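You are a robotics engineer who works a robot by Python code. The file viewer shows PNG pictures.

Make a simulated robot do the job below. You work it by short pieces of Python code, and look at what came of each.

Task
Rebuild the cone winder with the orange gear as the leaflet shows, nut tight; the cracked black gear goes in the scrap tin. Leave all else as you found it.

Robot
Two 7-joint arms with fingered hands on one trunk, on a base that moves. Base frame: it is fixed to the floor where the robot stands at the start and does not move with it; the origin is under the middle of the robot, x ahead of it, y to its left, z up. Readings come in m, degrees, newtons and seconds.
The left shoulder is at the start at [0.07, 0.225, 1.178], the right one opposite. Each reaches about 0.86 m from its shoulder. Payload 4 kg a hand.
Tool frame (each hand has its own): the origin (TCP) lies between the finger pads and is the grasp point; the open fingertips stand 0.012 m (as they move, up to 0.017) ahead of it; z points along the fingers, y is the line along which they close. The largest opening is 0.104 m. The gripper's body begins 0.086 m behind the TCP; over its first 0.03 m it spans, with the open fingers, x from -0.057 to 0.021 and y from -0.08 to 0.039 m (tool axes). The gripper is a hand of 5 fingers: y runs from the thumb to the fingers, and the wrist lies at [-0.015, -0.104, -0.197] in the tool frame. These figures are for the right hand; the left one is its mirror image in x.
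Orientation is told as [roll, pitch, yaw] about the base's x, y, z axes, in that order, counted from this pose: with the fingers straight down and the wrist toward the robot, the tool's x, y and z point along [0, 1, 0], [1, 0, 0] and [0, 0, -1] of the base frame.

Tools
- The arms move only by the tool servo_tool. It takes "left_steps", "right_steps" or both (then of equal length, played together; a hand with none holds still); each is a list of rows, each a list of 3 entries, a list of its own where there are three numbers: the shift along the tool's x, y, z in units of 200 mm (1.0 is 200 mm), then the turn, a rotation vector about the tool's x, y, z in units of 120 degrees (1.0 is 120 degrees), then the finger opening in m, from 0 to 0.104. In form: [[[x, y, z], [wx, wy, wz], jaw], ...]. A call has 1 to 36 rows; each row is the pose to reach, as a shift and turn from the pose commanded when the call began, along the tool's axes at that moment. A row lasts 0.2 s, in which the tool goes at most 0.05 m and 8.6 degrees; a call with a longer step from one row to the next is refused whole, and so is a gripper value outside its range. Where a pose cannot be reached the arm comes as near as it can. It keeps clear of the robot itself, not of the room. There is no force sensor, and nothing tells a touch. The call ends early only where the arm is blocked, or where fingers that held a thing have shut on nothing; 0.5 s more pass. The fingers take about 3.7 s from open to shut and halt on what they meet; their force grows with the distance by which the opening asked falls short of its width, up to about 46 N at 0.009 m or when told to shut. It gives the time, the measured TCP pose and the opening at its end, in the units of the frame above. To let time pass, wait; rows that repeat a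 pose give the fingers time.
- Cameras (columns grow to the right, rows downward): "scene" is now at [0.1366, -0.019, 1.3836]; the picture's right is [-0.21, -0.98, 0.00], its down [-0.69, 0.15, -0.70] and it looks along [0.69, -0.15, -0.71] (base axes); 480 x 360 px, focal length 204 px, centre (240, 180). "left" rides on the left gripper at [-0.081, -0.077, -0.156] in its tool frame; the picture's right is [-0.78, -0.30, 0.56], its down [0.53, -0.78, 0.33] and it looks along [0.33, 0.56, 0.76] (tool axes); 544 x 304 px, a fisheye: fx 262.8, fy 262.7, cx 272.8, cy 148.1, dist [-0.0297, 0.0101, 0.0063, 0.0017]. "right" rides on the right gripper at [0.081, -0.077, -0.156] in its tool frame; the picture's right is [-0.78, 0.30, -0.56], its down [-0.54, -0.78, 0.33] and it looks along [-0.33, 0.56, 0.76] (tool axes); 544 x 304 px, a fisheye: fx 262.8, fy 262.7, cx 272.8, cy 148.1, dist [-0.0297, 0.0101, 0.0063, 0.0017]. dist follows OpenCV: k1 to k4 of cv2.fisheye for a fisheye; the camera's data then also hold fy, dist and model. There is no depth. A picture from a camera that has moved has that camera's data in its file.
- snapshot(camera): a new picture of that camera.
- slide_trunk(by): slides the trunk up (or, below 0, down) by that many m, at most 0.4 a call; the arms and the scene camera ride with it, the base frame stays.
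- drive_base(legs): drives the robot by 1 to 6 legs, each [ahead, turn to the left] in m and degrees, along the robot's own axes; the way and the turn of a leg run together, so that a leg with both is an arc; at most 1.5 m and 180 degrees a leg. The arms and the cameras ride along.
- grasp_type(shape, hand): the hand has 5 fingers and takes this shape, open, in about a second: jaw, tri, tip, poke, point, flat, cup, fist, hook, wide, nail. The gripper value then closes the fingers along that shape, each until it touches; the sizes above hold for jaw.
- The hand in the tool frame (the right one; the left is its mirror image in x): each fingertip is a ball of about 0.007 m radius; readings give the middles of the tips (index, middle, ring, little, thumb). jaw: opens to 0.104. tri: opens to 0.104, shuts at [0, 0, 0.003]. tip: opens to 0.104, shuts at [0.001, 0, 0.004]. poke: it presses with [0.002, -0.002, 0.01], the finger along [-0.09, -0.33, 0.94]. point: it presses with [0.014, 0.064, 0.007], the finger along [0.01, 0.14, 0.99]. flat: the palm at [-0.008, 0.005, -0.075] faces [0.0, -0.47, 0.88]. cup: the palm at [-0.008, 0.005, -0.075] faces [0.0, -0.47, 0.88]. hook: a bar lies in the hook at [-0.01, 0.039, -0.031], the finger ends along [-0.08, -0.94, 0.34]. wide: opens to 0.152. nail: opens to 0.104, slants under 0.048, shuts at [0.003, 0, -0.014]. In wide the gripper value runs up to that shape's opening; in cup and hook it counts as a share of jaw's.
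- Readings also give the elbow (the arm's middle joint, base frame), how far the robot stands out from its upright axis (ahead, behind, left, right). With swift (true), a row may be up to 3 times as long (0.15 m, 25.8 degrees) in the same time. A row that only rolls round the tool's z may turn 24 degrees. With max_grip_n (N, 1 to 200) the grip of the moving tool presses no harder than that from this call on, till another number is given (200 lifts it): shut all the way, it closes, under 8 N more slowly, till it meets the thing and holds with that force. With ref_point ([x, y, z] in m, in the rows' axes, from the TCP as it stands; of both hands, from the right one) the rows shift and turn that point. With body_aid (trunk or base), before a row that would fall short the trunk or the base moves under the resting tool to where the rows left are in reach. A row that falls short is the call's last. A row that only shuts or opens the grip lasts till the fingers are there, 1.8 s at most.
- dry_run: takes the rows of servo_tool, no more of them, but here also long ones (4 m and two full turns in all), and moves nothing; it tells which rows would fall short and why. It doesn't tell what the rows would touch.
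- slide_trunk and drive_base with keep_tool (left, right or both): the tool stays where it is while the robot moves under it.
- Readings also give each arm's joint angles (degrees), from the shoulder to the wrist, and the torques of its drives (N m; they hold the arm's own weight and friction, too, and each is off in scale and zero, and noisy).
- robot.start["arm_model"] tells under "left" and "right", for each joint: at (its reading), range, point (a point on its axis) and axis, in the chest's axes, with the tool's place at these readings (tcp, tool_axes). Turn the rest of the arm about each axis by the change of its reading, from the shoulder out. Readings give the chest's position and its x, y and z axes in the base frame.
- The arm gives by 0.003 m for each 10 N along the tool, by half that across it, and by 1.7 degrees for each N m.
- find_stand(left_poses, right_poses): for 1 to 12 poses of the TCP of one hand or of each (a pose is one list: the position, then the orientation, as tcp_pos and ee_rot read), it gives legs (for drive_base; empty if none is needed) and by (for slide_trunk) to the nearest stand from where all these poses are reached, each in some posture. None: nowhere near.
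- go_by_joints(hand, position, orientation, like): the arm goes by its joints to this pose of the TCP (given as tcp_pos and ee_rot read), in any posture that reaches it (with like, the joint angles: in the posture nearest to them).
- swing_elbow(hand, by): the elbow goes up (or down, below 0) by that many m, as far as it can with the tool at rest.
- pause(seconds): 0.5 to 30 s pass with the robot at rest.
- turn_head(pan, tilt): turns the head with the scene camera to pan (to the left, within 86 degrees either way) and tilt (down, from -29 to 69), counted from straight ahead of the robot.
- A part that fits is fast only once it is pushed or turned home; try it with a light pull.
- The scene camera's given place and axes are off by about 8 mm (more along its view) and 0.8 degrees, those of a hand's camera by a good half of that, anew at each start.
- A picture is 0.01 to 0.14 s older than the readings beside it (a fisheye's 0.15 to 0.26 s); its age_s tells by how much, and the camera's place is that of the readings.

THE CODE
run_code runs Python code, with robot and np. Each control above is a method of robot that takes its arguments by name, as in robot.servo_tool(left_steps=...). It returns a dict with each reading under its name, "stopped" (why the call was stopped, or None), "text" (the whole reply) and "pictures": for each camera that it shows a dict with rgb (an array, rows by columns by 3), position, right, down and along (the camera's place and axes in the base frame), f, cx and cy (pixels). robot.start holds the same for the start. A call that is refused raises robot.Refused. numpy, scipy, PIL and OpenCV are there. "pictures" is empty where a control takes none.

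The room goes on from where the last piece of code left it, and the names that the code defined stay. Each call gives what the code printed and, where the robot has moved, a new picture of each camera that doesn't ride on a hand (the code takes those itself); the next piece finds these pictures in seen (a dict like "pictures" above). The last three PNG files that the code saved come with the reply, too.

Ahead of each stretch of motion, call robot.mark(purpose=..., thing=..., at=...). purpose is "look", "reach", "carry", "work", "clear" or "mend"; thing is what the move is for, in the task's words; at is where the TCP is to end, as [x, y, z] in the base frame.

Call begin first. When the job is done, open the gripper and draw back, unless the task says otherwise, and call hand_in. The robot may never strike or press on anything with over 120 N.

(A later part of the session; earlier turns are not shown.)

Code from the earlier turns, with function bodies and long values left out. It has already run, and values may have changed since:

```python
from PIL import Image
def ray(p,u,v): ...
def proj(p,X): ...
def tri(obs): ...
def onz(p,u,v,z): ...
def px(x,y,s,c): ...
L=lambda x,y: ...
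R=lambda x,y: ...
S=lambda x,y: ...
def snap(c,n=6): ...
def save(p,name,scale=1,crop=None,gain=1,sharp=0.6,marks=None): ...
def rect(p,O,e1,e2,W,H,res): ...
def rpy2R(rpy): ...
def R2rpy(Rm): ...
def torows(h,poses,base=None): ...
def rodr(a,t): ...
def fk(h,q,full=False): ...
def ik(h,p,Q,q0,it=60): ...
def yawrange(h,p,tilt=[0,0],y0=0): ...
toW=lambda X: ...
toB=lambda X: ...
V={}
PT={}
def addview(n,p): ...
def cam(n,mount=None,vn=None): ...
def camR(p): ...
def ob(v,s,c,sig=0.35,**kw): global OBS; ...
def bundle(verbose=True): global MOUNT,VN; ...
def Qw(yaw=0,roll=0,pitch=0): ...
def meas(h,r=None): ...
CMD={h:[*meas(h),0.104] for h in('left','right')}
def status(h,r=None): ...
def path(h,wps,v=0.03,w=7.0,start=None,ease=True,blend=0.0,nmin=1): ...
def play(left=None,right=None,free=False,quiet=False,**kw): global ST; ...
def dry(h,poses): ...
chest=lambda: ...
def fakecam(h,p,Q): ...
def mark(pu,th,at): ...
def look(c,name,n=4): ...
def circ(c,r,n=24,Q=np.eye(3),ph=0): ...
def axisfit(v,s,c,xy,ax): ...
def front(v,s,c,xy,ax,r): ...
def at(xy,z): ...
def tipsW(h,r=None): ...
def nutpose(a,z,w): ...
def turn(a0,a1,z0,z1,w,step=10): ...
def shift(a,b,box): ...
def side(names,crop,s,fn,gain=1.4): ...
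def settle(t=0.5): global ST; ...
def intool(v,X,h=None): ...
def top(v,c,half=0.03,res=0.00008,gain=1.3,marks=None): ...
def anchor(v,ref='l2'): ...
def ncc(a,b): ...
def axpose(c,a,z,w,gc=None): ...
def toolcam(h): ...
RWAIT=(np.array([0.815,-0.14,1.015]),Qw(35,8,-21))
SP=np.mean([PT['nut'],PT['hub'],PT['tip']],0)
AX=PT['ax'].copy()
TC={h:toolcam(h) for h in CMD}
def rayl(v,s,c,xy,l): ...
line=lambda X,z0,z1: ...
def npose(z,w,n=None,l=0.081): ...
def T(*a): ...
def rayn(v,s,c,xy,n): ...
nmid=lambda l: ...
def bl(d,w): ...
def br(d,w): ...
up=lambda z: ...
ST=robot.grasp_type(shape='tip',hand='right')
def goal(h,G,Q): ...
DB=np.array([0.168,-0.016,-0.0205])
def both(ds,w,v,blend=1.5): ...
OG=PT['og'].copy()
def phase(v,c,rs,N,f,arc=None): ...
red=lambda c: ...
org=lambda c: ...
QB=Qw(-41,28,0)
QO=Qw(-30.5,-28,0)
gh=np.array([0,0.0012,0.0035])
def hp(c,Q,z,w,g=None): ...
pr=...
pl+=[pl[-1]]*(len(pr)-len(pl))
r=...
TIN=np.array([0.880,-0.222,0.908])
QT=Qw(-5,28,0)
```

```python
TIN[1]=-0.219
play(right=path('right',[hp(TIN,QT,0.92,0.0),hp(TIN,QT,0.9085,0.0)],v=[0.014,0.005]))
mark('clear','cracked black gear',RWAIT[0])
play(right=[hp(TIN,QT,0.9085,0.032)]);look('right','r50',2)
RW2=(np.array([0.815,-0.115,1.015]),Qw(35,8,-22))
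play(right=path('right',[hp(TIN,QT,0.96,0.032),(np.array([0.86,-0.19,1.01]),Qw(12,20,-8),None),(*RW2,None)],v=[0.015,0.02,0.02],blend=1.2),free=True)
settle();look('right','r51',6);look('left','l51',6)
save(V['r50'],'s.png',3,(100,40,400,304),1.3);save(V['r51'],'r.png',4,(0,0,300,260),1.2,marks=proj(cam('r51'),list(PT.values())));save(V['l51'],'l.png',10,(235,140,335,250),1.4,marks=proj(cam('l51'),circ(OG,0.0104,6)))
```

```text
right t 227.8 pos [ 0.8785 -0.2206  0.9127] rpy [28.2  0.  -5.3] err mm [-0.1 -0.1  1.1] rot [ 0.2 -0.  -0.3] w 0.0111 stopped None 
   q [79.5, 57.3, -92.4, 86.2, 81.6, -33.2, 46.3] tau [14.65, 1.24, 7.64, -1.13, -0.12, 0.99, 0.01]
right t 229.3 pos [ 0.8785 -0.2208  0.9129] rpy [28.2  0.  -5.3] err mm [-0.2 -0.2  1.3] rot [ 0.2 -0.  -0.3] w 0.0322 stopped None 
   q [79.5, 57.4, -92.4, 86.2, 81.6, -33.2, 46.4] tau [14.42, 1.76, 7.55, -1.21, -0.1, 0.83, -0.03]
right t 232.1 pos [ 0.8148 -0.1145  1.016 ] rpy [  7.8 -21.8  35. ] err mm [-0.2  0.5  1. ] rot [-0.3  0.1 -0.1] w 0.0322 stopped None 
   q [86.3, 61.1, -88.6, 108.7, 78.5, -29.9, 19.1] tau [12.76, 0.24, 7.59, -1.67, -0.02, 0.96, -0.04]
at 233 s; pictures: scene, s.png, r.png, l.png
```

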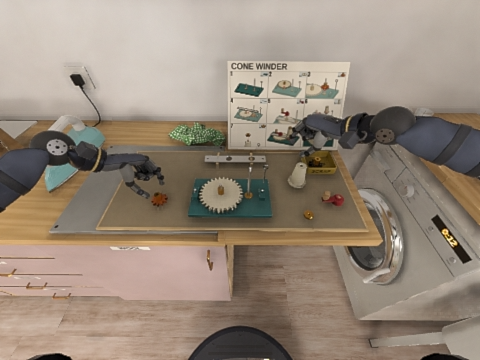

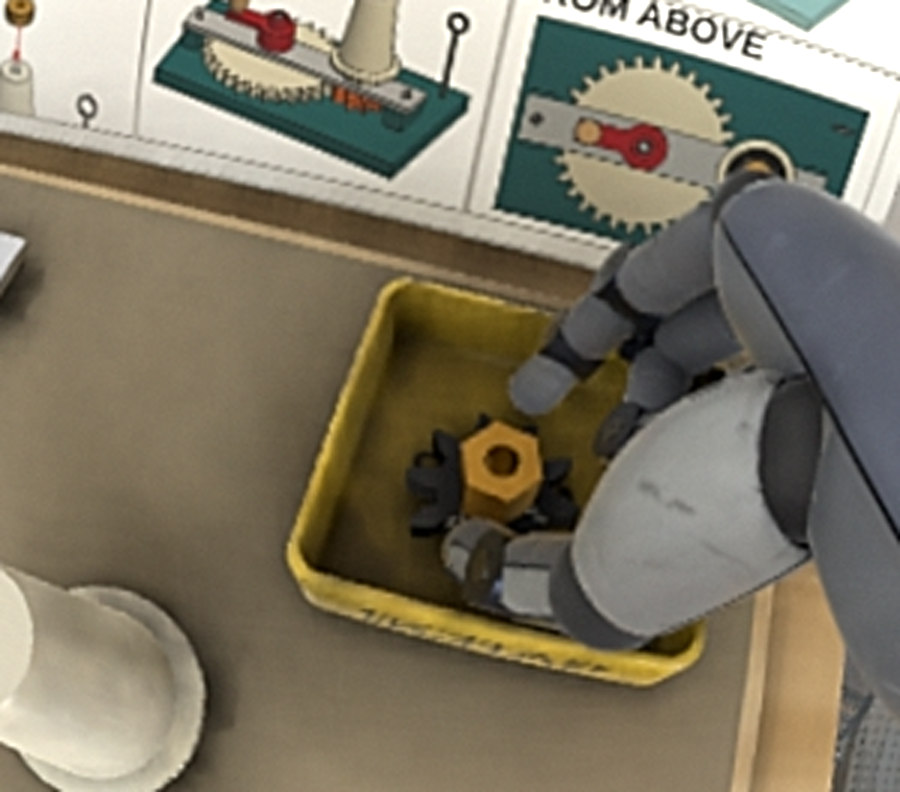

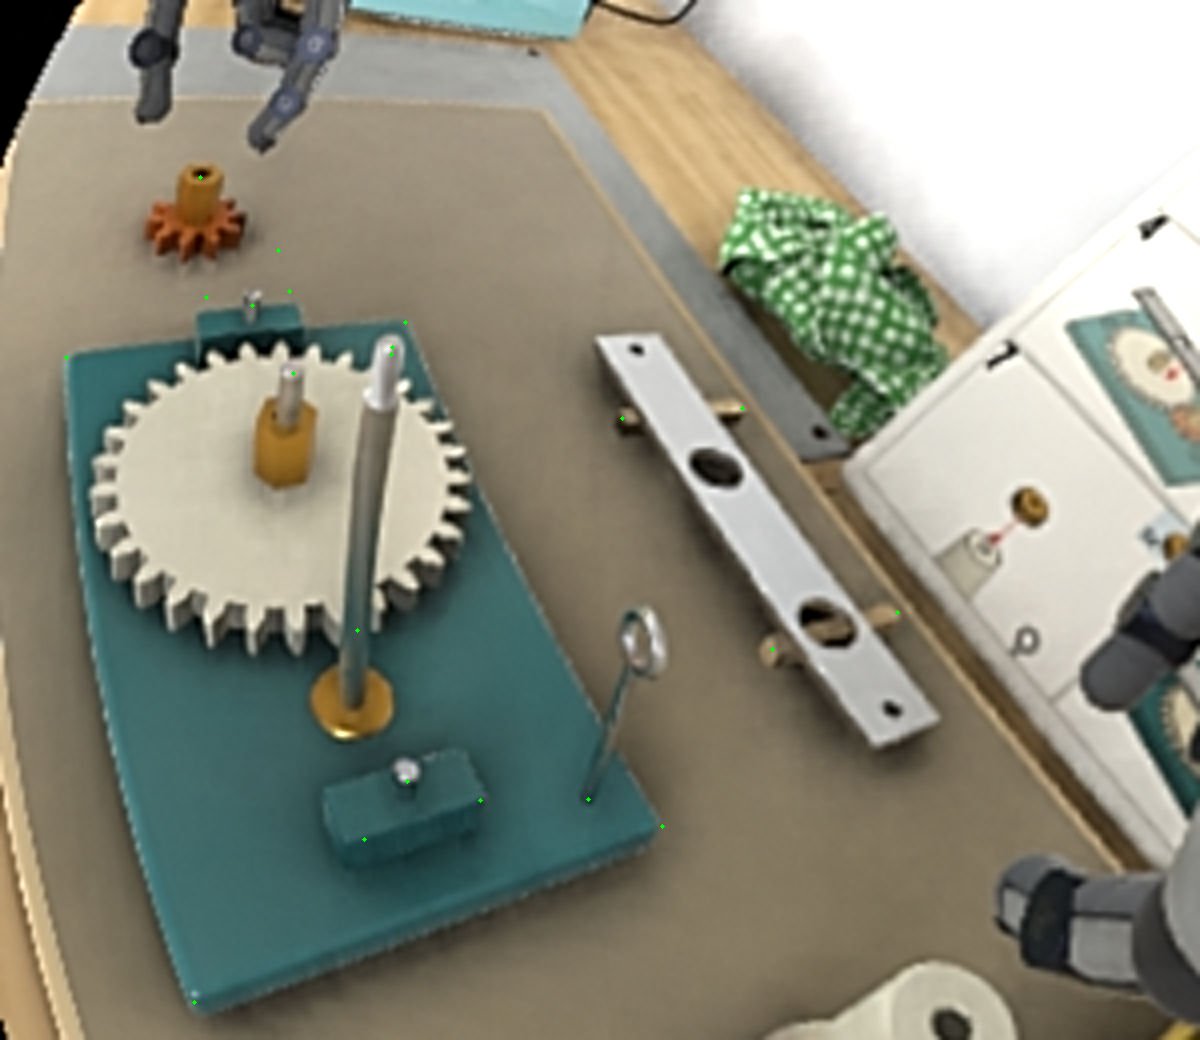

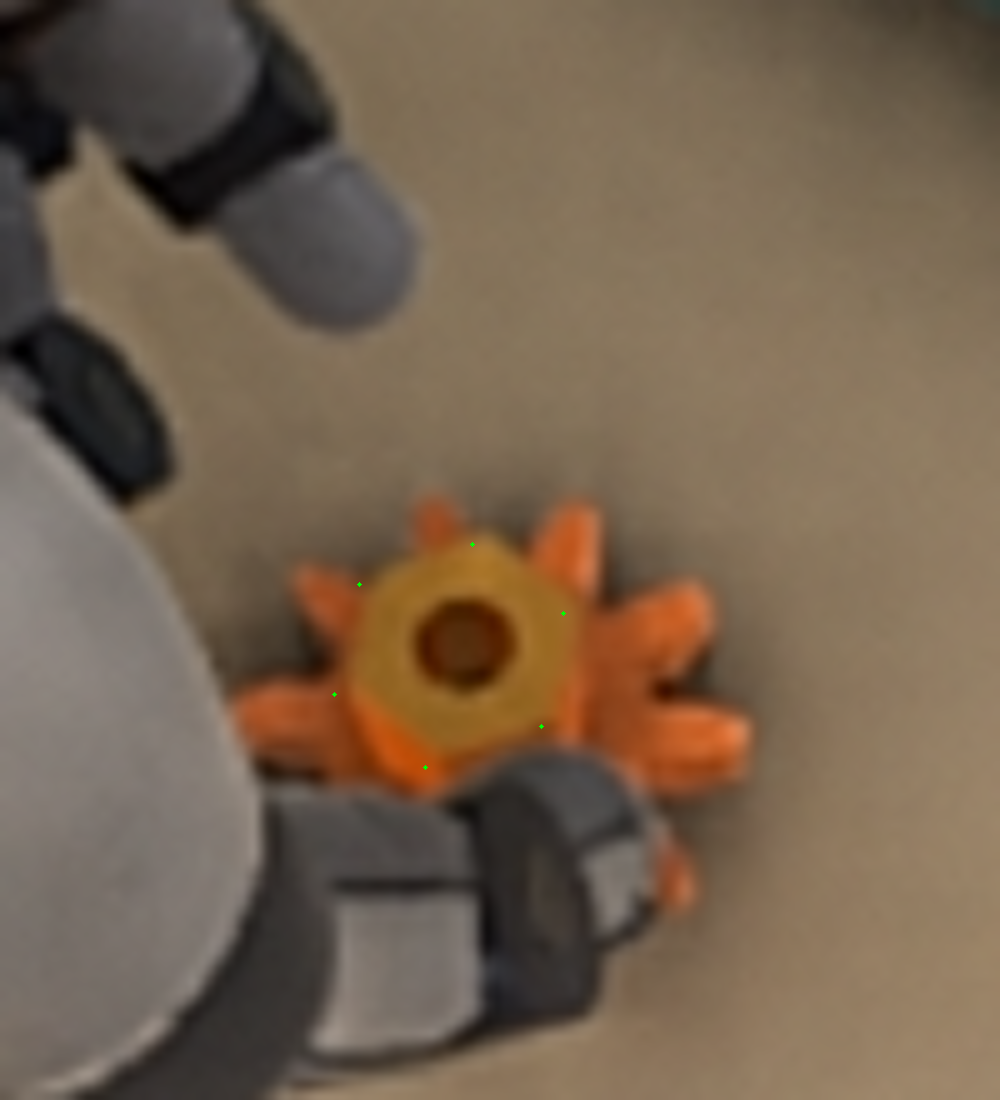

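```python
import inspect
status('left');status('right')
print(CMD)
print(tipsW('left'))
```

```text
left t 232.6 pos [0.7254 0.2891 0.9395] rpy [-28.2   0.2 -30.7] err mm [ 1.  -0.7  1.1] rot [-0.   0.2 -0.2] w 0.0386 stopped None 
   q [43.9, 66.5, -44.1, 103.1, 101.6, -59.2, 1.4] tau [11.17, 6.81, 7.9, 3.5, 0.44, 0.96, 0.08]
right t 232.6 pos [ 0.8149 -0.1148  1.0157] rpy [  7.9 -21.8  34.9] err mm [-0.1  0.1  0.5] rot [-0.1  0.1 -0.1] w 0.0322 stopped None 
   q [86.3, 61.1, -88.7, 108.6, 78.7, -29.9, 19.0] tau [12.75, 0.46, 7.77, -1.59, -0.09, 1.03, 0.01]
{'left': [array([0.7244, 0.2899, 0.9384]), array([[ 0.4478,  0.8614, -0.2397],
       [ 0.7603, -0.5079, -0.405 ],
       [-0.4706, -0.0009, -0.8823]]), 0.038], 'right': [array([ 0.8149, -0.1149,  1.0152]), array([[-0.6104,  0.7598,  0.2239],
       [ 0.7816,  0.532 ,  0.3256],
       [ 0.1283,  0.3738, -0.9186]]), 0.032]}
[[0.7464 0.2738 0.9359]
 [0.7372 0.3173 0.9764]
 [0.7435 0.3338 0.9758]
 [0.7496 0.3449 0.9775]
 [0.7004 0.3027 0.9367]]
at 233 s; pictures: none, as the robot has not moved
```

```python
look('left','l52');look('right','r52');look('scene','s52')
save(V['l52'],'a.png',2,gain=1.3)
save(V['r52'],'b.png',2,gain=1.3)
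save(V['l52'],'c.png',8,(220,130,350,250),gain=1.3,marks=proj(cam('l52'),np.r_[circ(at(OG,0.910),0.0104,6,ph=-0.5),[at(OG,0.910)],tipsW('left')[[0,4]]]))
print(TC)
```

```text
{'left': {'position': array([-0.0812, -0.0826, -0.1618]), 'right': array([-0.5541, -0.6189, -0.5567]), 'down': array([-0.534 ,  0.7772, -0.3327]), 'along': array([ 0.6386,  0.1129, -0.7612]), 'f': 262.8, 'cx': 272.8, 'cy': 148.1, 'fy': 262.7, 'dist': array([-0.0297,  0.0101,  0.0063,  0.0017]), 'model': 'fisheye', 'age_s': 0.175, 'rgb': array([[[0.25, 0.  , 0.25],
        [0.5 , 0.  , 0.5 ],
        [0.25, 0.5 , 0.  ],
        ...,
        [0.25, 0.  , 0.5 ],
        [0.25, 0.25, 0.25],
        [0.5 , 0.5 , 0.5 ]],

       [[0.  , 0.  , 0.5 ],
        [0.  , 0.  , 0.  ],
        [0.5 , 0.25, 0.75],
        ...,
        [0.25, 0.5 , 0.25],
        [0.  , 0.5 , 0.25],
        [0.5 , 0.5 , 0.75]],

       [[0.  , 0.  , 0.5 ],
        [0.  , 0.  , 0.25],
        [0.  , 0.  , 0.  ],
        ...,
        [0.25, 0.25, 0.25],
        [0.5 , 0.5 , 0.  ],
        [0.25, 0.  , 0.  ]],

       ...,

       [[0.25, 0.  , 0.25],
        [0.25, 0.  , 0.75],
        [0.5 , 0.5 , 0.75],
        ...,
        [0.  , 0.  , 0.  ],
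        [0.  , 0.  , 0.25],
        [0.25, 0.5 , 0.  ]],

       [[0.  , 0.  , 0.25],
        [0.25, 0.  , 0.  ],
        [0.  , 0.  , 0.  ],
        ...,
        [0.  , 0.  , 0.  ],
        [0.5 , 0.  , 0.5 ],
        [0.  , 0.  , 0.5 ]],

       [[0.25, 0.25, 0.25],
        [0.25, 0.5 , 1.25],
        [0.25, 0.5 , 0.5 ],
        ...,
        [0.75, 0.  , 0.5 ],
        [0.  , 0.25, 1.25],
        [0.25, 0.25, 1.  ]]], shape=(304, 544, 3)), 'cam': 'left', 'rd': {'stopped': None, 'taken': ''}, 'R0': array([[-0.2955, -0.7771,  0.5557],
       [-0.7764,  0.5343,  0.3343],
       [-0.5567, -0.3327, -0.7612]]), 'R': array([[-0.7757,  0.5363,  0.3326],
       [-0.2982, -0.776 ,  0.5558],
       [ 0.5562,  0.332 ,  0.7619]]), 'sd': array([0.0006, 0.0005, 0.0005])}, 'right': {'position': array([ 0.0815, -0.082 , -0.1551]), 'right': array([-0.0013, -0.8311,  0.5561]), 'down': array([-0.9165, -0.2215, -0.3332]), 'along': array([ 0.4001, -0.5101, -0.7614]), 'f': 262.8, 'cx': 272.8, 'cy': 148.1, 'fy': 262.7, 'dist': array([-0.0297,  0.0101,  0.0063,  0.0017]), 'model': 'fisheye', 'age_s': 0.199, 'rgb': array([[[0.5 , 0.  , 0.75],
        [0.25, 0.  , 0.5 ],
        [0.25, 0.25, 0.5 ],
        ...,
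        [0.  , 0.  , 0.  ],
        [0.75, 0.25, 0.25],
        [1.25, 1.  , 0.5 ]],

       [[0.25, 0.5 , 0.5 ],
        [0.25, 0.  , 0.  ],
        [0.5 , 0.  , 0.25],
        ...,
        [0.25, 0.25, 0.25],
        [0.25, 0.25, 0.25],
        [0.25, 0.25, 0.25]],

       [[0.5 , 0.25, 0.5 ],
        [0.  , 0.  , 0.  ],
        [0.75, 0.5 , 0.75],
        ...,
        [0.  , 0.25, 0.  ],
        [0.5 , 0.75, 0.25],
        [0.25, 0.25, 0.25]],

       ...,

       [[0.25, 0.  , 0.  ],
        [0.  , 0.  , 0.25],
        [0.  , 0.  , 0.  ],
        ...,
        [0.5 , 0.5 , 0.5 ],
        [0.25, 0.75, 0.75],
        [0.  , 0.25, 0.  ]],

       [[0.75, 0.25, 0.25],
        [0.  , 0.  , 0.  ],
        [0.  , 0.  , 0.  ],
        ...,
        [0.25, 0.25, 0.75],
        [0.  , 0.25, 0.5 ],
        [0.  , 0.25, 0.  ]],

       [[0.5 , 0.25, 0.  ],
        [0.  , 0.  , 0.  ],
        [0.  , 0.  , 0.  ],
        ...,
        [0.  , 0.25, 0.25],
        [0.  , 0.25, 0.25],
        [0.25, 0.5 , 0.25]]], shape=(304, 544, 3)), 'cam': 'right', 'rd': {'stopped': None, 'taken': ''}, 'R0': array([[ 0.2966, -0.7762,  0.5563],
       [-0.7764, -0.5352, -0.3328],
       [ 0.5561, -0.3332, -0.7614]]), 'R': array([[-0.774 , -0.5349, -0.339 ],
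       [ 0.2873, -0.7737,  0.5647],
       [-0.5643,  0.3396,  0.7525]]), 'sd': array([0.0012, 0.0007, 0.0007])}}
at 233 s; pictures: a.png, b.png, c.png
```

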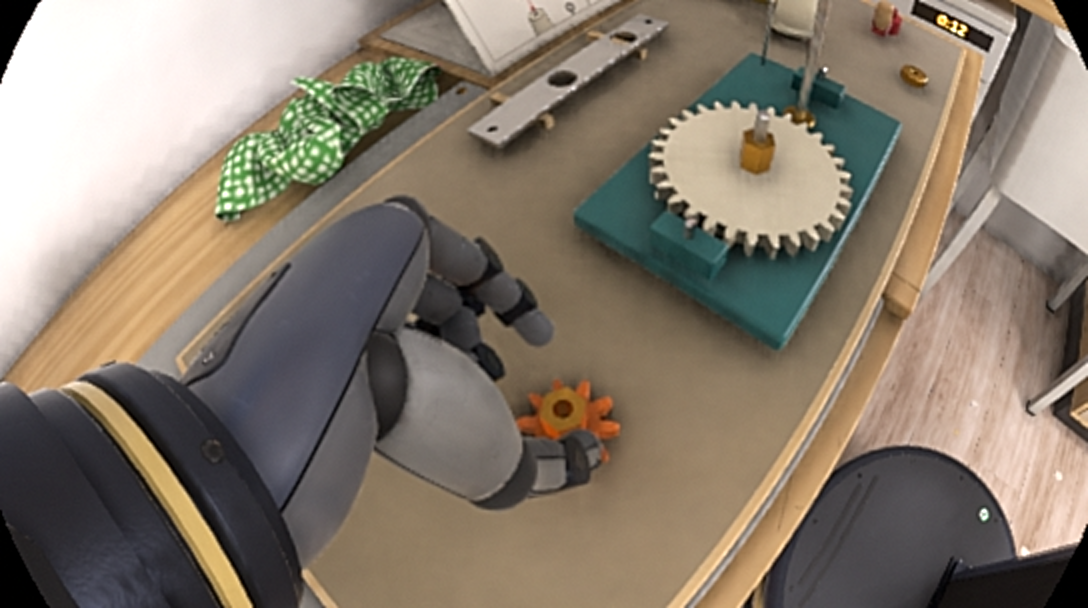

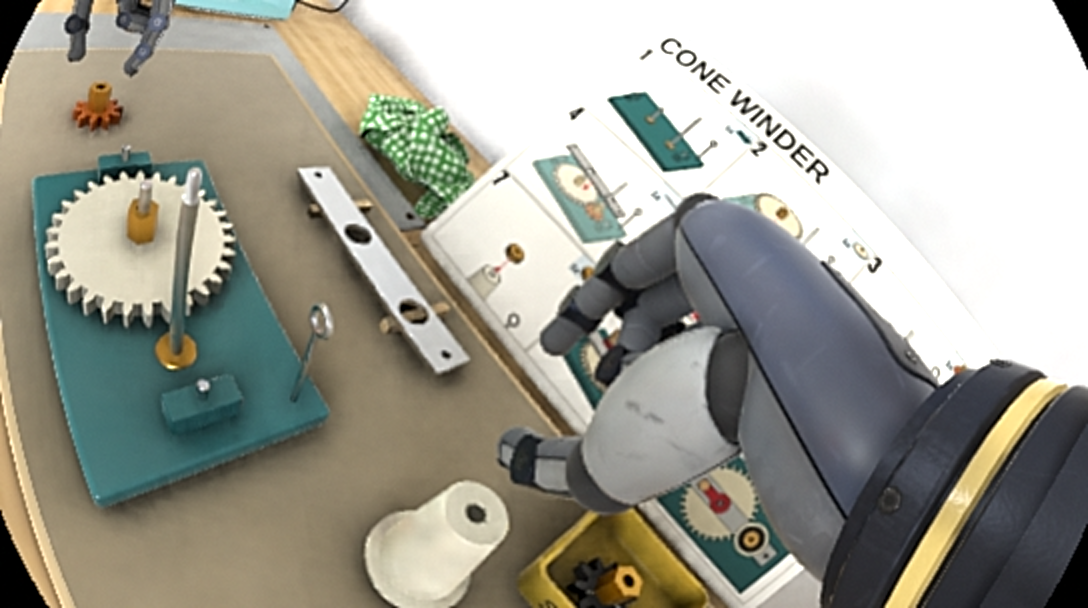

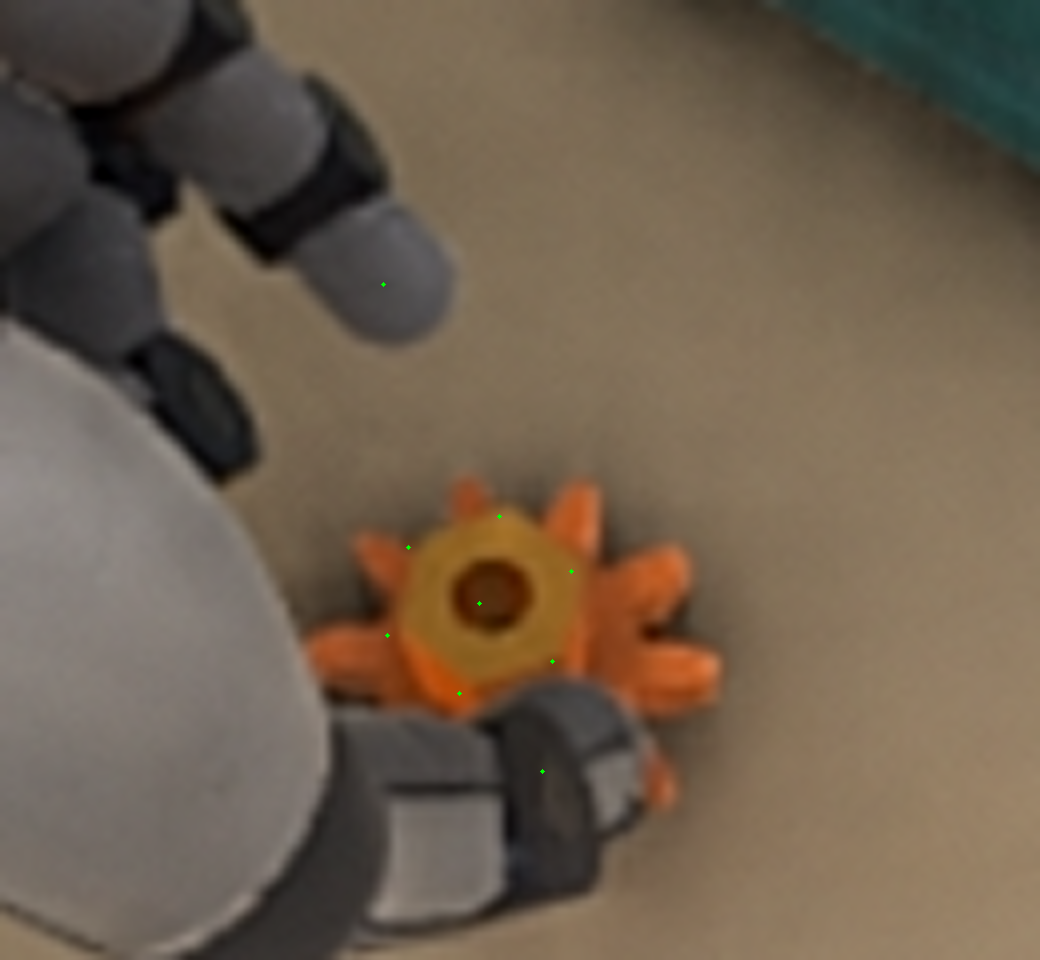

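```python
p,Q=meas('left')
o,d=ray(TC['left'],*px(491,595,8,(220,130)))
o=p+Q@o;d=Q@d;X=o+d*(0.910-o[2])/d[2];print('hub by TC',X,'by cam',onz(cam('l52'),*px(491,595,8,(220,130)),0.910))
print('tips by TC',(proj(TC['left'],np.array(ST['left_fingertips'])[[0,4]])-[220,130]+.5)*8, ST['left_fingertips'])
print('big',phase('l52',at(AX,0.9078),[0.059,0.061],30,red,(120,240)),phase('r52',at(AX,0.9078),[0.059,0.061],30,red,(120,240)),phase('r52',at(AX,0.9078),[0.059,0.061],30,red,(216,324)),phase('l52',at(AX,0.9078),[0.059,0.061],30,red,(216,324)))
Image.fromarray(np.concatenate([top('l52',at(AX,0.9078),0.1,0.0003),top('r52',at(AX,0.9078),0.1,0.0003,gain=1.1)],1)).save('a.png')
for yaw in (-12.5,-48.5):
  for rl in (-28,):
    Qs=Qw(yaw,rl);print(yaw,rl)
    dry('left',[hp(OG,QO,0.9025,0.02),hp(OG,QO,0.97,0.02),hp(SP,Qs,1.045,0.02),hp(SP,Qs,0.98,0.02),hp(SP,Qs,0.9205,0.02)])
save(V['r52'],'b.png',10,(10,0,110,80),gain=1.3)
```

```text
hub by TC [0.7256 0.2874 0.91  ] by cam [0.7239 0.2866 0.91  ]
tips by TC [[401.341  288.3567]
 [562.7602 775.3655]] [[-0.0005, 0.0259, 0.0043], [0.0093, -0.0043, -0.0468], [0.0249, -0.0073, -0.0545], [0.0352, -0.0078, -0.062], [0.0004, -0.0284, 0.0031]]
big (9.9, 22.3) (6.4, 24.2) (7.6, 21.4) (7.2, 20.6)
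-12.5 -28
every row is in reach
-48.5 -28
every row is in reach
at 233 s; pictures: scene, a.png, b.png
```

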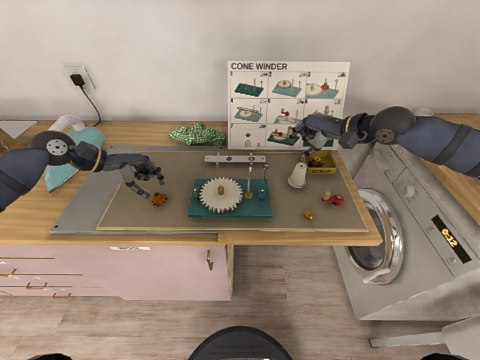

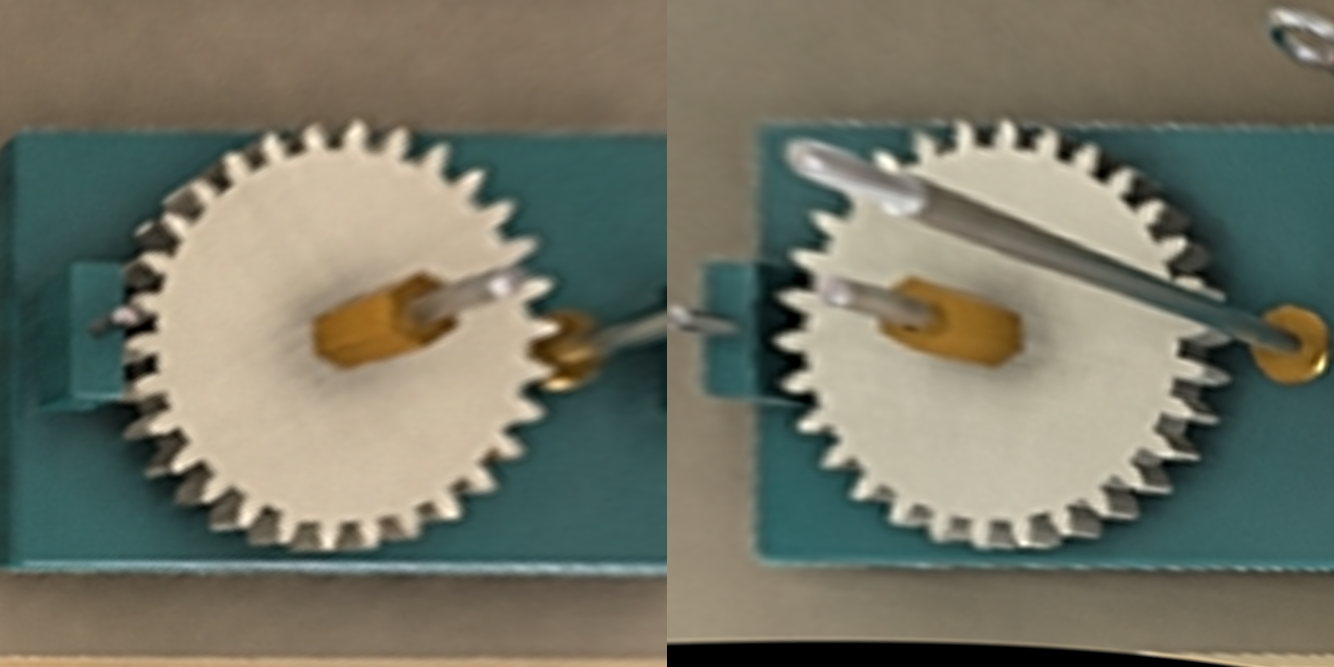

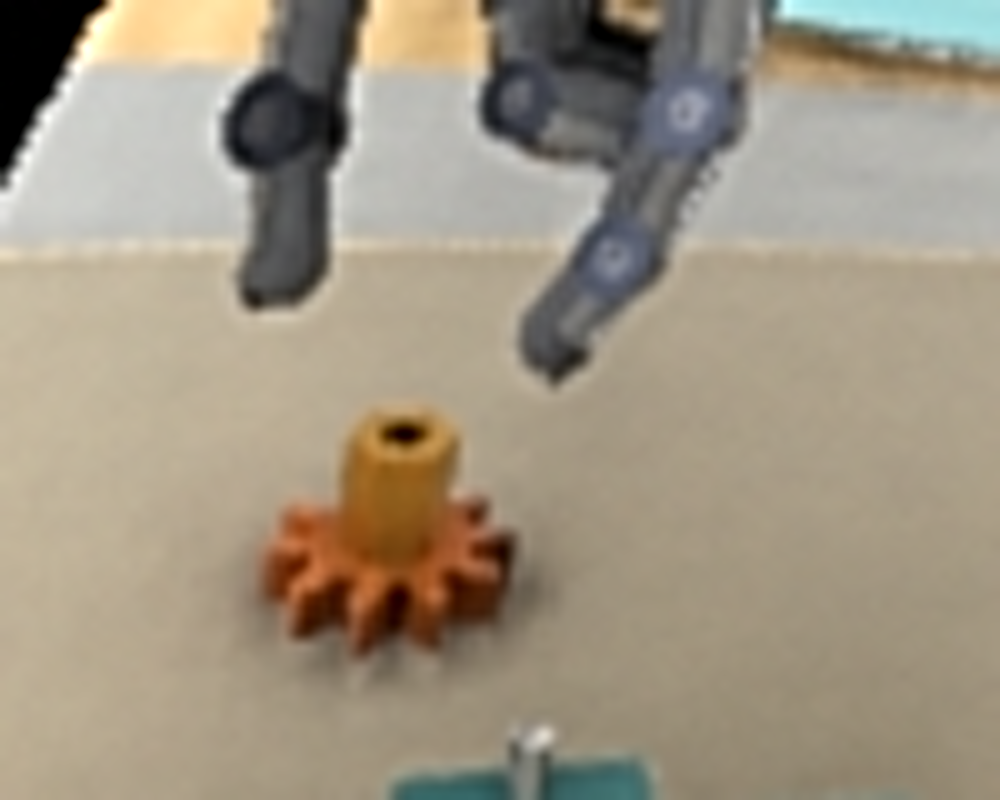

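```python
mk=np.r_[circ(at(AX,0.9078),0.064,30,ph=7.4),[at(AX,0.945),at(AX,0.928),at(SP,0.8975),at(SP,1.0125),[0.7322,-0.0177,0.9205],[0.7337,0.1777,0.9205],at(OG,0.910)]]]
save(V['r52'],'a.png',7,(10,35,140,215),gain=1.2,marks=proj(cam('r52'),mk))
save(V['l52'],'b.png',8,(315,0,445,140),gain=1.3,marks=proj(cam('l52'),mk))
print(PT)
print(inspect.getsource(ob),inspect.getsource(bundle),inspect.getsource(cam),inspect.getsource(addview))
```

```text
Traceback (most recent call last):
  File "code76", line 2
    mk=np.r_[circ(at(AX,0.9078),0.064,30,ph=7.4),[at(AX,0.945),at(AX,0.928),at(SP,0.8975),at(SP,1.0125),[0.7322,-0.0177,0.9205],[0.7337,0.1777,0.9205],at(OG,0.910)]]]
                                                                                                                                                                     ^
SyntaxError: unmatched ']'
at 233 s; pictures: none, as the robot has not moved
```

```python
mk=np.r_[circ(at(AX,0.9078),0.064,30,ph=7.4),[at(AX,0.945),at(AX,0.928),at(SP,0.8975),at(SP,1.0125),[0.7322,-0.0177,0.9205],[0.7337,0.1777,0.9205],at(OG,0.910)]]
save(V['r52'],'a.png',7,(10,35,140,215),gain=1.2,marks=proj(cam('r52'),mk))
save(V['l52'],'b.png',8,(315,0,445,140),gain=1.3,marks=proj(cam('l52'),mk))
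print(PT)
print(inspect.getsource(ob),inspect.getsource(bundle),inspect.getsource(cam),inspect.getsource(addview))
```

```text
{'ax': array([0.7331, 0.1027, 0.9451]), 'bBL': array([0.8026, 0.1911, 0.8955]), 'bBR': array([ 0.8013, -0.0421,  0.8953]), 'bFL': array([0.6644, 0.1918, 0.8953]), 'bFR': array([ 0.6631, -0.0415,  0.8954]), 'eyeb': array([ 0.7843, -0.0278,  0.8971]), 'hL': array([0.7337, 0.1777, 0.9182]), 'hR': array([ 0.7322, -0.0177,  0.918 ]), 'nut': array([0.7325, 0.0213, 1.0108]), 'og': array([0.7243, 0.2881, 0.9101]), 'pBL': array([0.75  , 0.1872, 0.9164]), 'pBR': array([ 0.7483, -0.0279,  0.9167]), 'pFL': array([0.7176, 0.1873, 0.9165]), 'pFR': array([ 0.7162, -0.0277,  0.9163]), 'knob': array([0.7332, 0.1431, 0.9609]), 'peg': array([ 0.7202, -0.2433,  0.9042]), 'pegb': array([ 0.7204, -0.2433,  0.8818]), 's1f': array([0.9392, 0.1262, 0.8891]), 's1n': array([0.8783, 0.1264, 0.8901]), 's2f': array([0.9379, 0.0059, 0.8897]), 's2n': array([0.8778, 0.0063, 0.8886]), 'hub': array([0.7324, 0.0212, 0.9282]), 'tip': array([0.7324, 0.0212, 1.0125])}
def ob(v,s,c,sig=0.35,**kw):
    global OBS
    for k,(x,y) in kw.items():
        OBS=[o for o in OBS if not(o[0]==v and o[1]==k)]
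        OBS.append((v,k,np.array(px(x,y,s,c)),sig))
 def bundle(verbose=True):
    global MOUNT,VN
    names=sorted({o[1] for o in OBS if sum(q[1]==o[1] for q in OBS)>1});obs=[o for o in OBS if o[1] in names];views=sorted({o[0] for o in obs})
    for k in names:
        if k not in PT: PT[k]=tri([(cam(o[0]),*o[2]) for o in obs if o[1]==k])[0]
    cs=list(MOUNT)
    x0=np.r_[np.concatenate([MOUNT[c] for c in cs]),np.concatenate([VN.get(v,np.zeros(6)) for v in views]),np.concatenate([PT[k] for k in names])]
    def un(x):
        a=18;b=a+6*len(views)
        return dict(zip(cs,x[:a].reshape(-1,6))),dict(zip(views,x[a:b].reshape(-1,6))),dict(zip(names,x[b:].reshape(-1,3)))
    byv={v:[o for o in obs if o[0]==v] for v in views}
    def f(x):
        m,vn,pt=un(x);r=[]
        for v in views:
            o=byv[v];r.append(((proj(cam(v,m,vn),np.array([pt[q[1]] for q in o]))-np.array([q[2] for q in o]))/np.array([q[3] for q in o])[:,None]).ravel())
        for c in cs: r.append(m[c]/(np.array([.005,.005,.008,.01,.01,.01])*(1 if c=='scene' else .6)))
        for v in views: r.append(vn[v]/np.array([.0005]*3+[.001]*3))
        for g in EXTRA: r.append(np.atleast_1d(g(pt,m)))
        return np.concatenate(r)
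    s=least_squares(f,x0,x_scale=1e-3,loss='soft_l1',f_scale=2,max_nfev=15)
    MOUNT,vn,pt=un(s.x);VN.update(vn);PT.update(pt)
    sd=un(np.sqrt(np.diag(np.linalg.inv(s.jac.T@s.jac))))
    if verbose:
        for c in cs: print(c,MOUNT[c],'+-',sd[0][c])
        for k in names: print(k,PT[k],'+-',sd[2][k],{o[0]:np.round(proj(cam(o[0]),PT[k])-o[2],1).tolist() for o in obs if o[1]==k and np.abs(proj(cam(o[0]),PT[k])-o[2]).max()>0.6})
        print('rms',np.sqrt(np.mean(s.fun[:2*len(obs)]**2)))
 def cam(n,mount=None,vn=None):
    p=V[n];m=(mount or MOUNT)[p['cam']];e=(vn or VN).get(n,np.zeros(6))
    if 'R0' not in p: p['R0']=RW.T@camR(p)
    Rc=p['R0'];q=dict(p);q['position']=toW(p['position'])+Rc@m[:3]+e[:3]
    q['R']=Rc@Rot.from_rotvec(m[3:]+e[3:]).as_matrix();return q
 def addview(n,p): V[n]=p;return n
at 233 s; pictures: a.png, b.png
```

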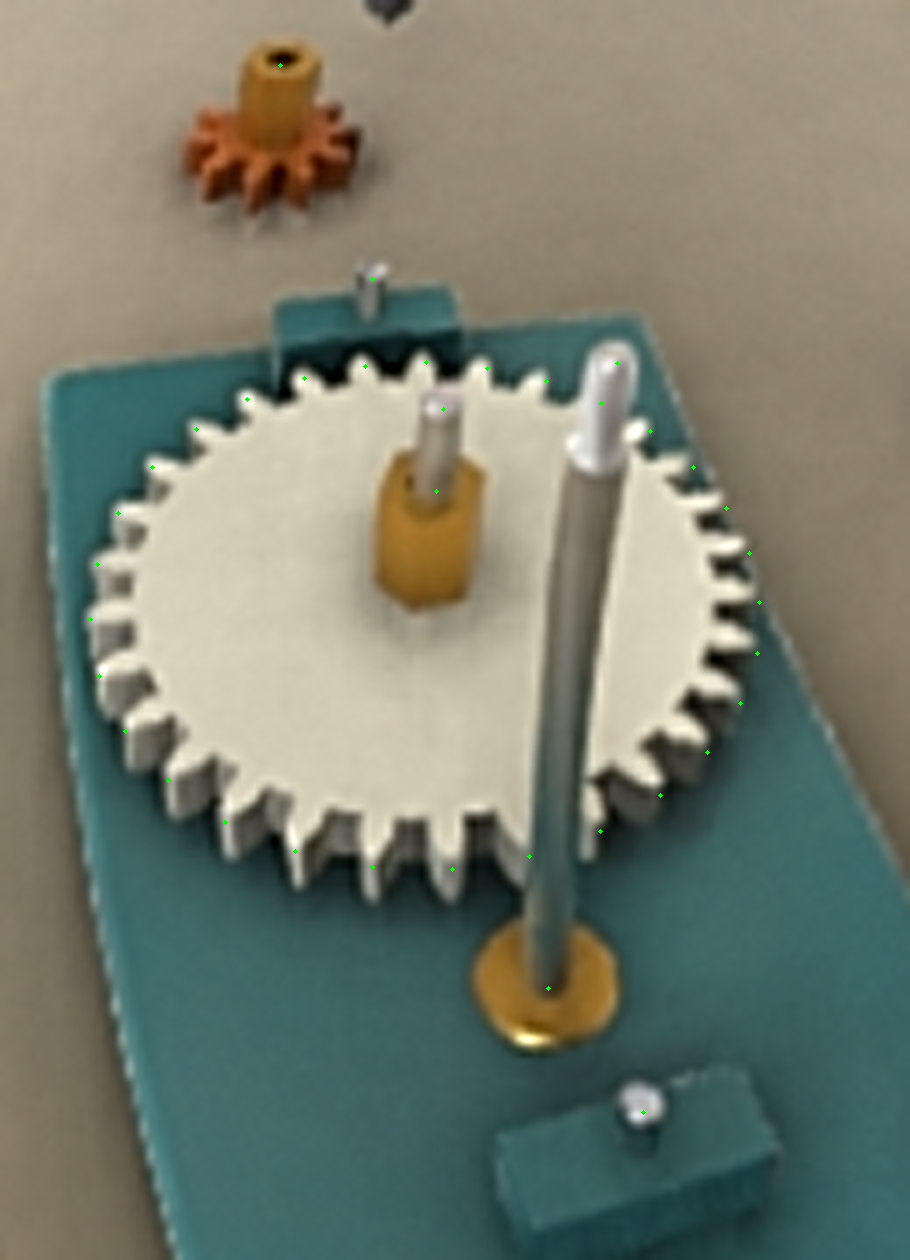

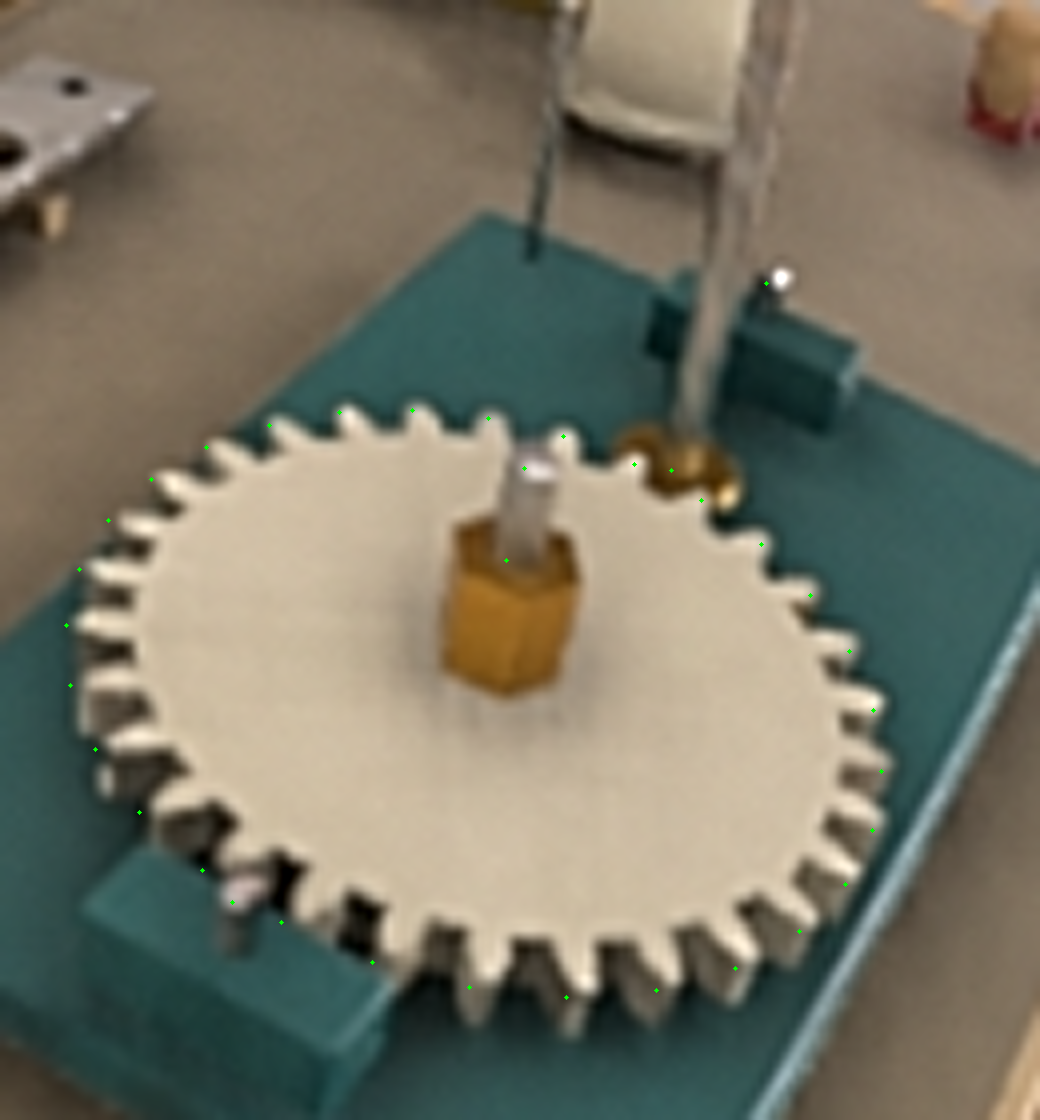

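```python
OG2=np.array([0.7245,0.2879])
mark('reach','orange gear',hp(OG2,QO,0.902,0)[0])
play(left=path('left',[hp(OG2,QO,0.902,0.032)],v=0.012))
play(left=[hp(OG2,QO,0.902,0.0)],max_grip_n=16)
settle();look('left','l53');look('right','r53');print(tipsW('left')[[0,4]],ST['left_fingertips'],ST['left_width'])
save(V['l53'],'a.png',8,(220,130,350,250),gain=1.3)
save(V['r53'],'b.png',10,(10,0,110,80),gain=1.3)
```

```text
left t 233.8 pos [0.7249 0.2893 0.9052] rpy [-28.   -0.1 -30.6] err mm [ 0.6 -0.6  0.1] rot [-0.1 -0.1 -0.1] w 0.0332 stopped None 
   q [40.1, 65.6, -44.9, 101.6, 100.7, -55.6, -1.9] tau [10.77, 7.48, 8.29, 4.09, 0.4, 0.98, 0.05]
left t 235.5 pos [0.7247 0.2893 0.9055] rpy [-28.   -0.2 -30.6] err mm [ 0.4 -0.6  0.4] rot [-0.1 -0.2 -0.1] w 0.0138 stopped None 
   q [40.1, 65.6, -44.9, 101.7, 100.6, -55.5, -1.8] tau [11.15, 7.08, 7.92, 3.92, 0.43, 0.86, 0.1]
[[0.7342 0.2778 0.9039]
 [0.7124 0.2957 0.9028]] [[-0.0038, 0.0139, 0.0039], [0.0086, -0.0047, -0.0562], [0.0248, -0.0069, -0.0645], [0.0363, -0.0077, -0.0692], [0.0005, -0.0139, 0.0028]] 0.0128
at 236 s; pictures: scene, a.png, b.png
```

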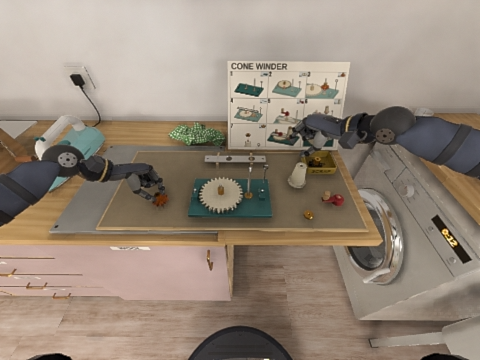

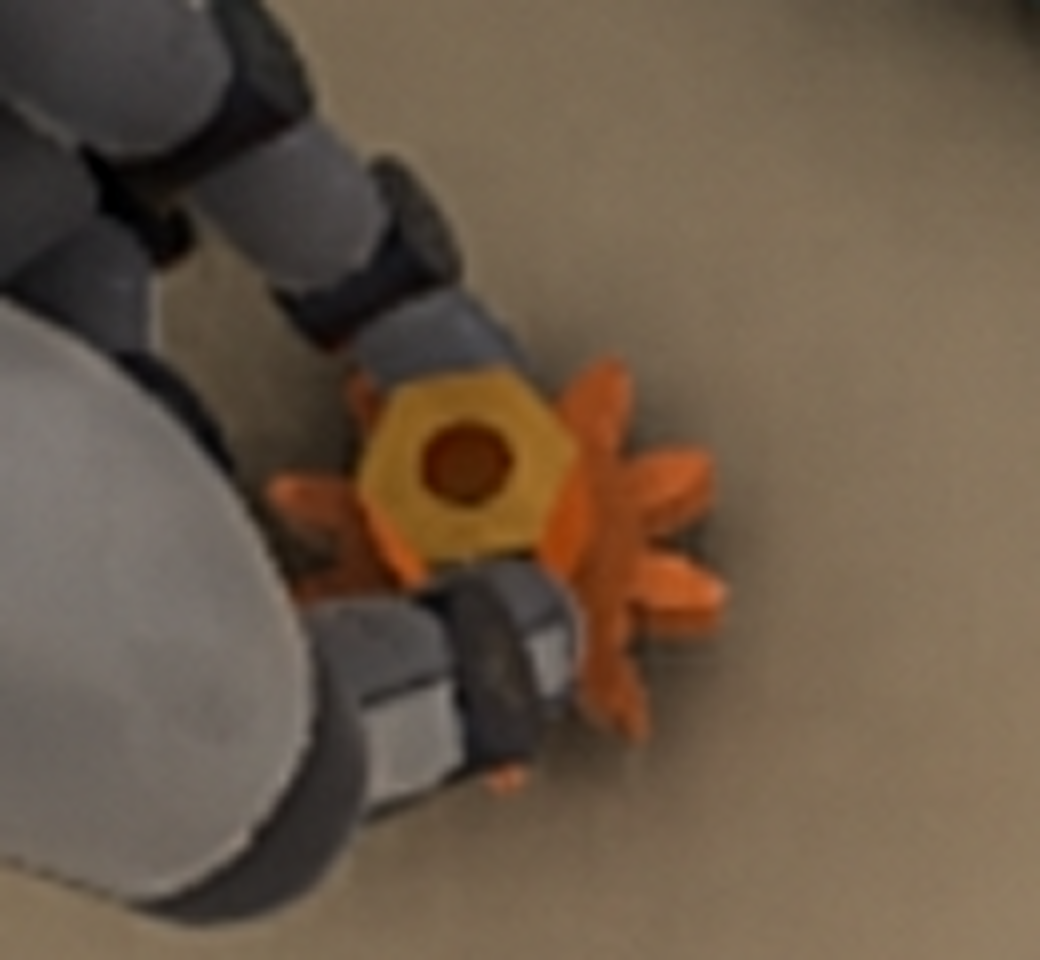

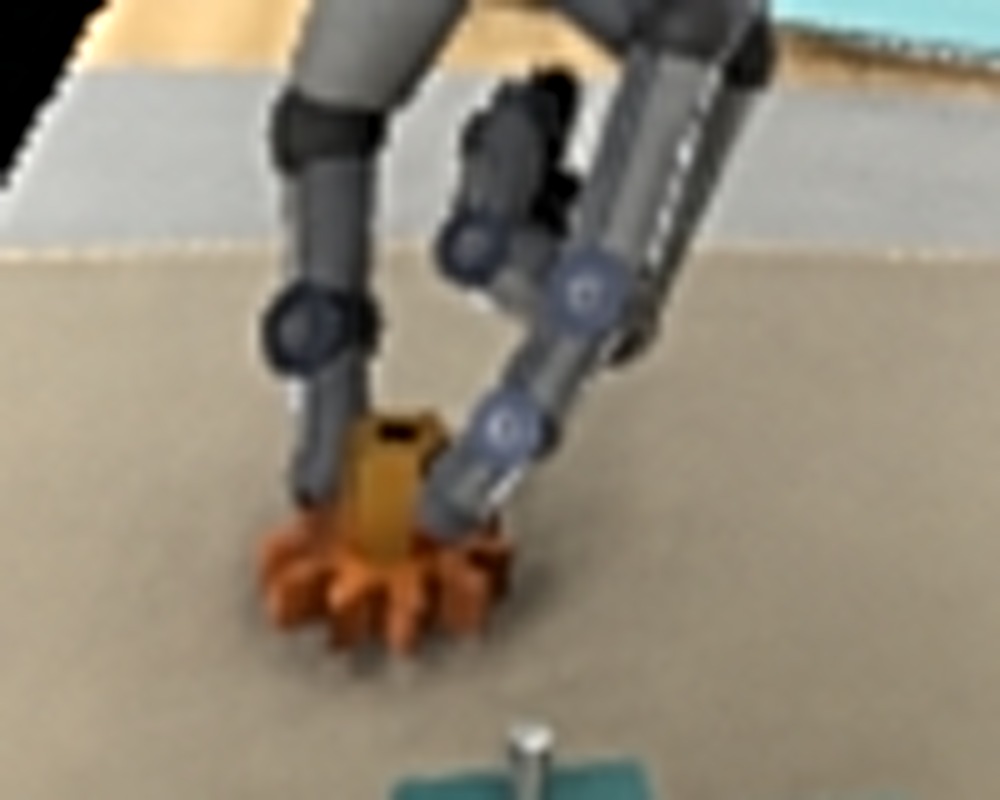

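```python
H=T(('l53',8,(220,130),(466,464)),('r53',10,(10,0),(397,431)));print(H, onz(cam('l53'),*px(466,464,8,(220,130)),0.9115))
org=lambda a:a[...,0]-a[...,1]
c=onz(cam('l53'),*px(466,464,8,(220,130)),0.9115)
for z in (0.890,0.892): print(phase('l53',at(c,z),[0.019,0.021],10,org,(216,324)),phase('r53',at(c,z),[0.019,0.021],10,org,(180,360)),phase('l52',at((0.7239,0.2866),z),[0.019,0.021],10,org,(216,324)))
Image.fromarray(np.concatenate([top('l53',at(c,0.9115),0.035,0.00012),top('l53',at(c,0.8915),0.035,0.00012,marks=circ(at(c,0.8915),0.024,10,ph=-15))],1)).save('a.png')
```

```text
(array([0.7228, 0.2883, 0.9119]), [array([-0.8, -0.7]), array([-0.4,  0.2])]) [0.7221 0.2882 0.9115]
(25.2, 8.8) (30.6, 1.1) (34.0, 12.5)
(23.0, 8.6) (29.9, 0.9) (32.6, 11.6)
at 236 s; pictures: a.png
```

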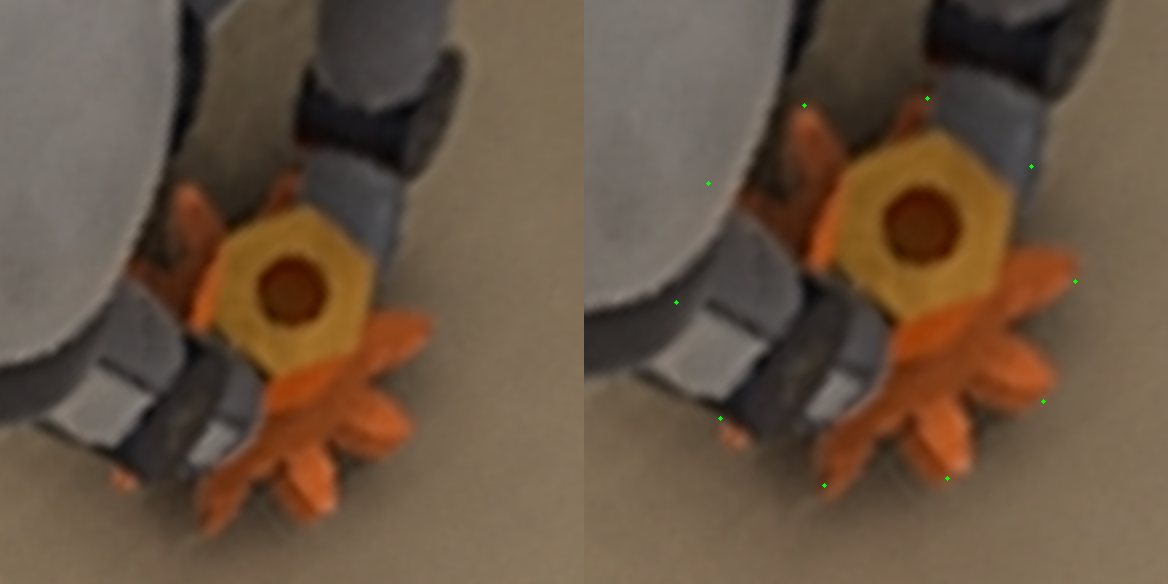

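```python
gO=intool('l53',[0.7228,0.2880,0.9025]);print(gO)
QS=Qw(-26,-28)
tgt=hp(SP,QS,1.041,0.0,gO)
mark('carry','orange gear',tgt[0])
p0=CMD['left'][0]
play(left=path('left',[(p0+up(0.015),QO,0.0),(p0+[0.002,-0.02,0.075],QO,0.0),hp(np.array(SP)+[0,0.07],QS,1.047,0.0,gO),hp(np.array(SP)+[0,0.012],QS,1.044,0.0,gO),tgt],v=[0.008,0.02,0.022,0.016,0.007],blend=1.5))
settle(0.8);look('left','l54');look('right','r54');print(ST['left_fingertips'],ST['left_width'])
save(V['l54'],'a.png',8,(220,130,350,250),gain=1.3)
save(V['r54'],'b.png',6,(30,0,210,130),gain=1.2)
```

```text
[-0.0006 -0.0011  0.0037]
Traceback (most recent call last):
  File "code80", line 7, in <module>
    play(left=path('left',[(p0+up(0.015),QO,0.0),(p0+[0.002,-0.02,0.075],QO,0.0),hp(np.array(SP)+[0,0.07],QS,1.047,0.0,gO),hp(np.array(SP)+[0,0.012],QS,1.044,0.0,gO),tgt],v=[0.008,0.02,0.022,0.016,0.007],blend=1.5))
                                                                                    ~~~~~~~~~~~~^~~~~~~~~
ValueError: operands could not be broadcast together with shapes (3,) (2,)
at 236 s; pictures: none, as the robot has not moved
```

```python
play(left=path('left',[(p0+up(0.015),QO,0.0),(p0+[0.002,-0.02,0.075],QO,0.0),hp(SP+[0,0.07,0],QS,1.047,0.0,gO),hp(SP+[0,0.012,0],QS,1.044,0.0,gO),tgt],v=[0.008,0.02,0.022,0.016,0.007],blend=1.5))
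settle(0.8);look('left','l54');look('right','r54');print(ST['left_fingertips'],ST['left_width'])
save(V['l54'],'a.png',8,(220,130,350,250),gain=1.3)
save(V['r54'],'b.png',6,(30,0,210,130),gain=1.2)
```

```text
left t 240.7 pos [0.7352 0.0235 1.0451] rpy [-28.1   0.1 -25.9] err mm [0.8 0.7 1.1] rot [-0.   0.1  0.1] w 0.0138 stopped None 
   q [68.1, 30.4, -56.3, 109.2, 68.9, -72.1, 53.2] tau [15.47, 0.24, 7.76, 3.64, -0.25, 1.28, 0.1]
[[-0.0011, 0.0115, 0.0027], [0.0091, -0.0022, -0.0586], [0.0248, -0.0039, -0.0654], [0.0368, -0.0054, -0.0707], [-0.0068, -0.0134, 0.003]] 0.0146
at 241 s; pictures: scene, a.png, b.png
```

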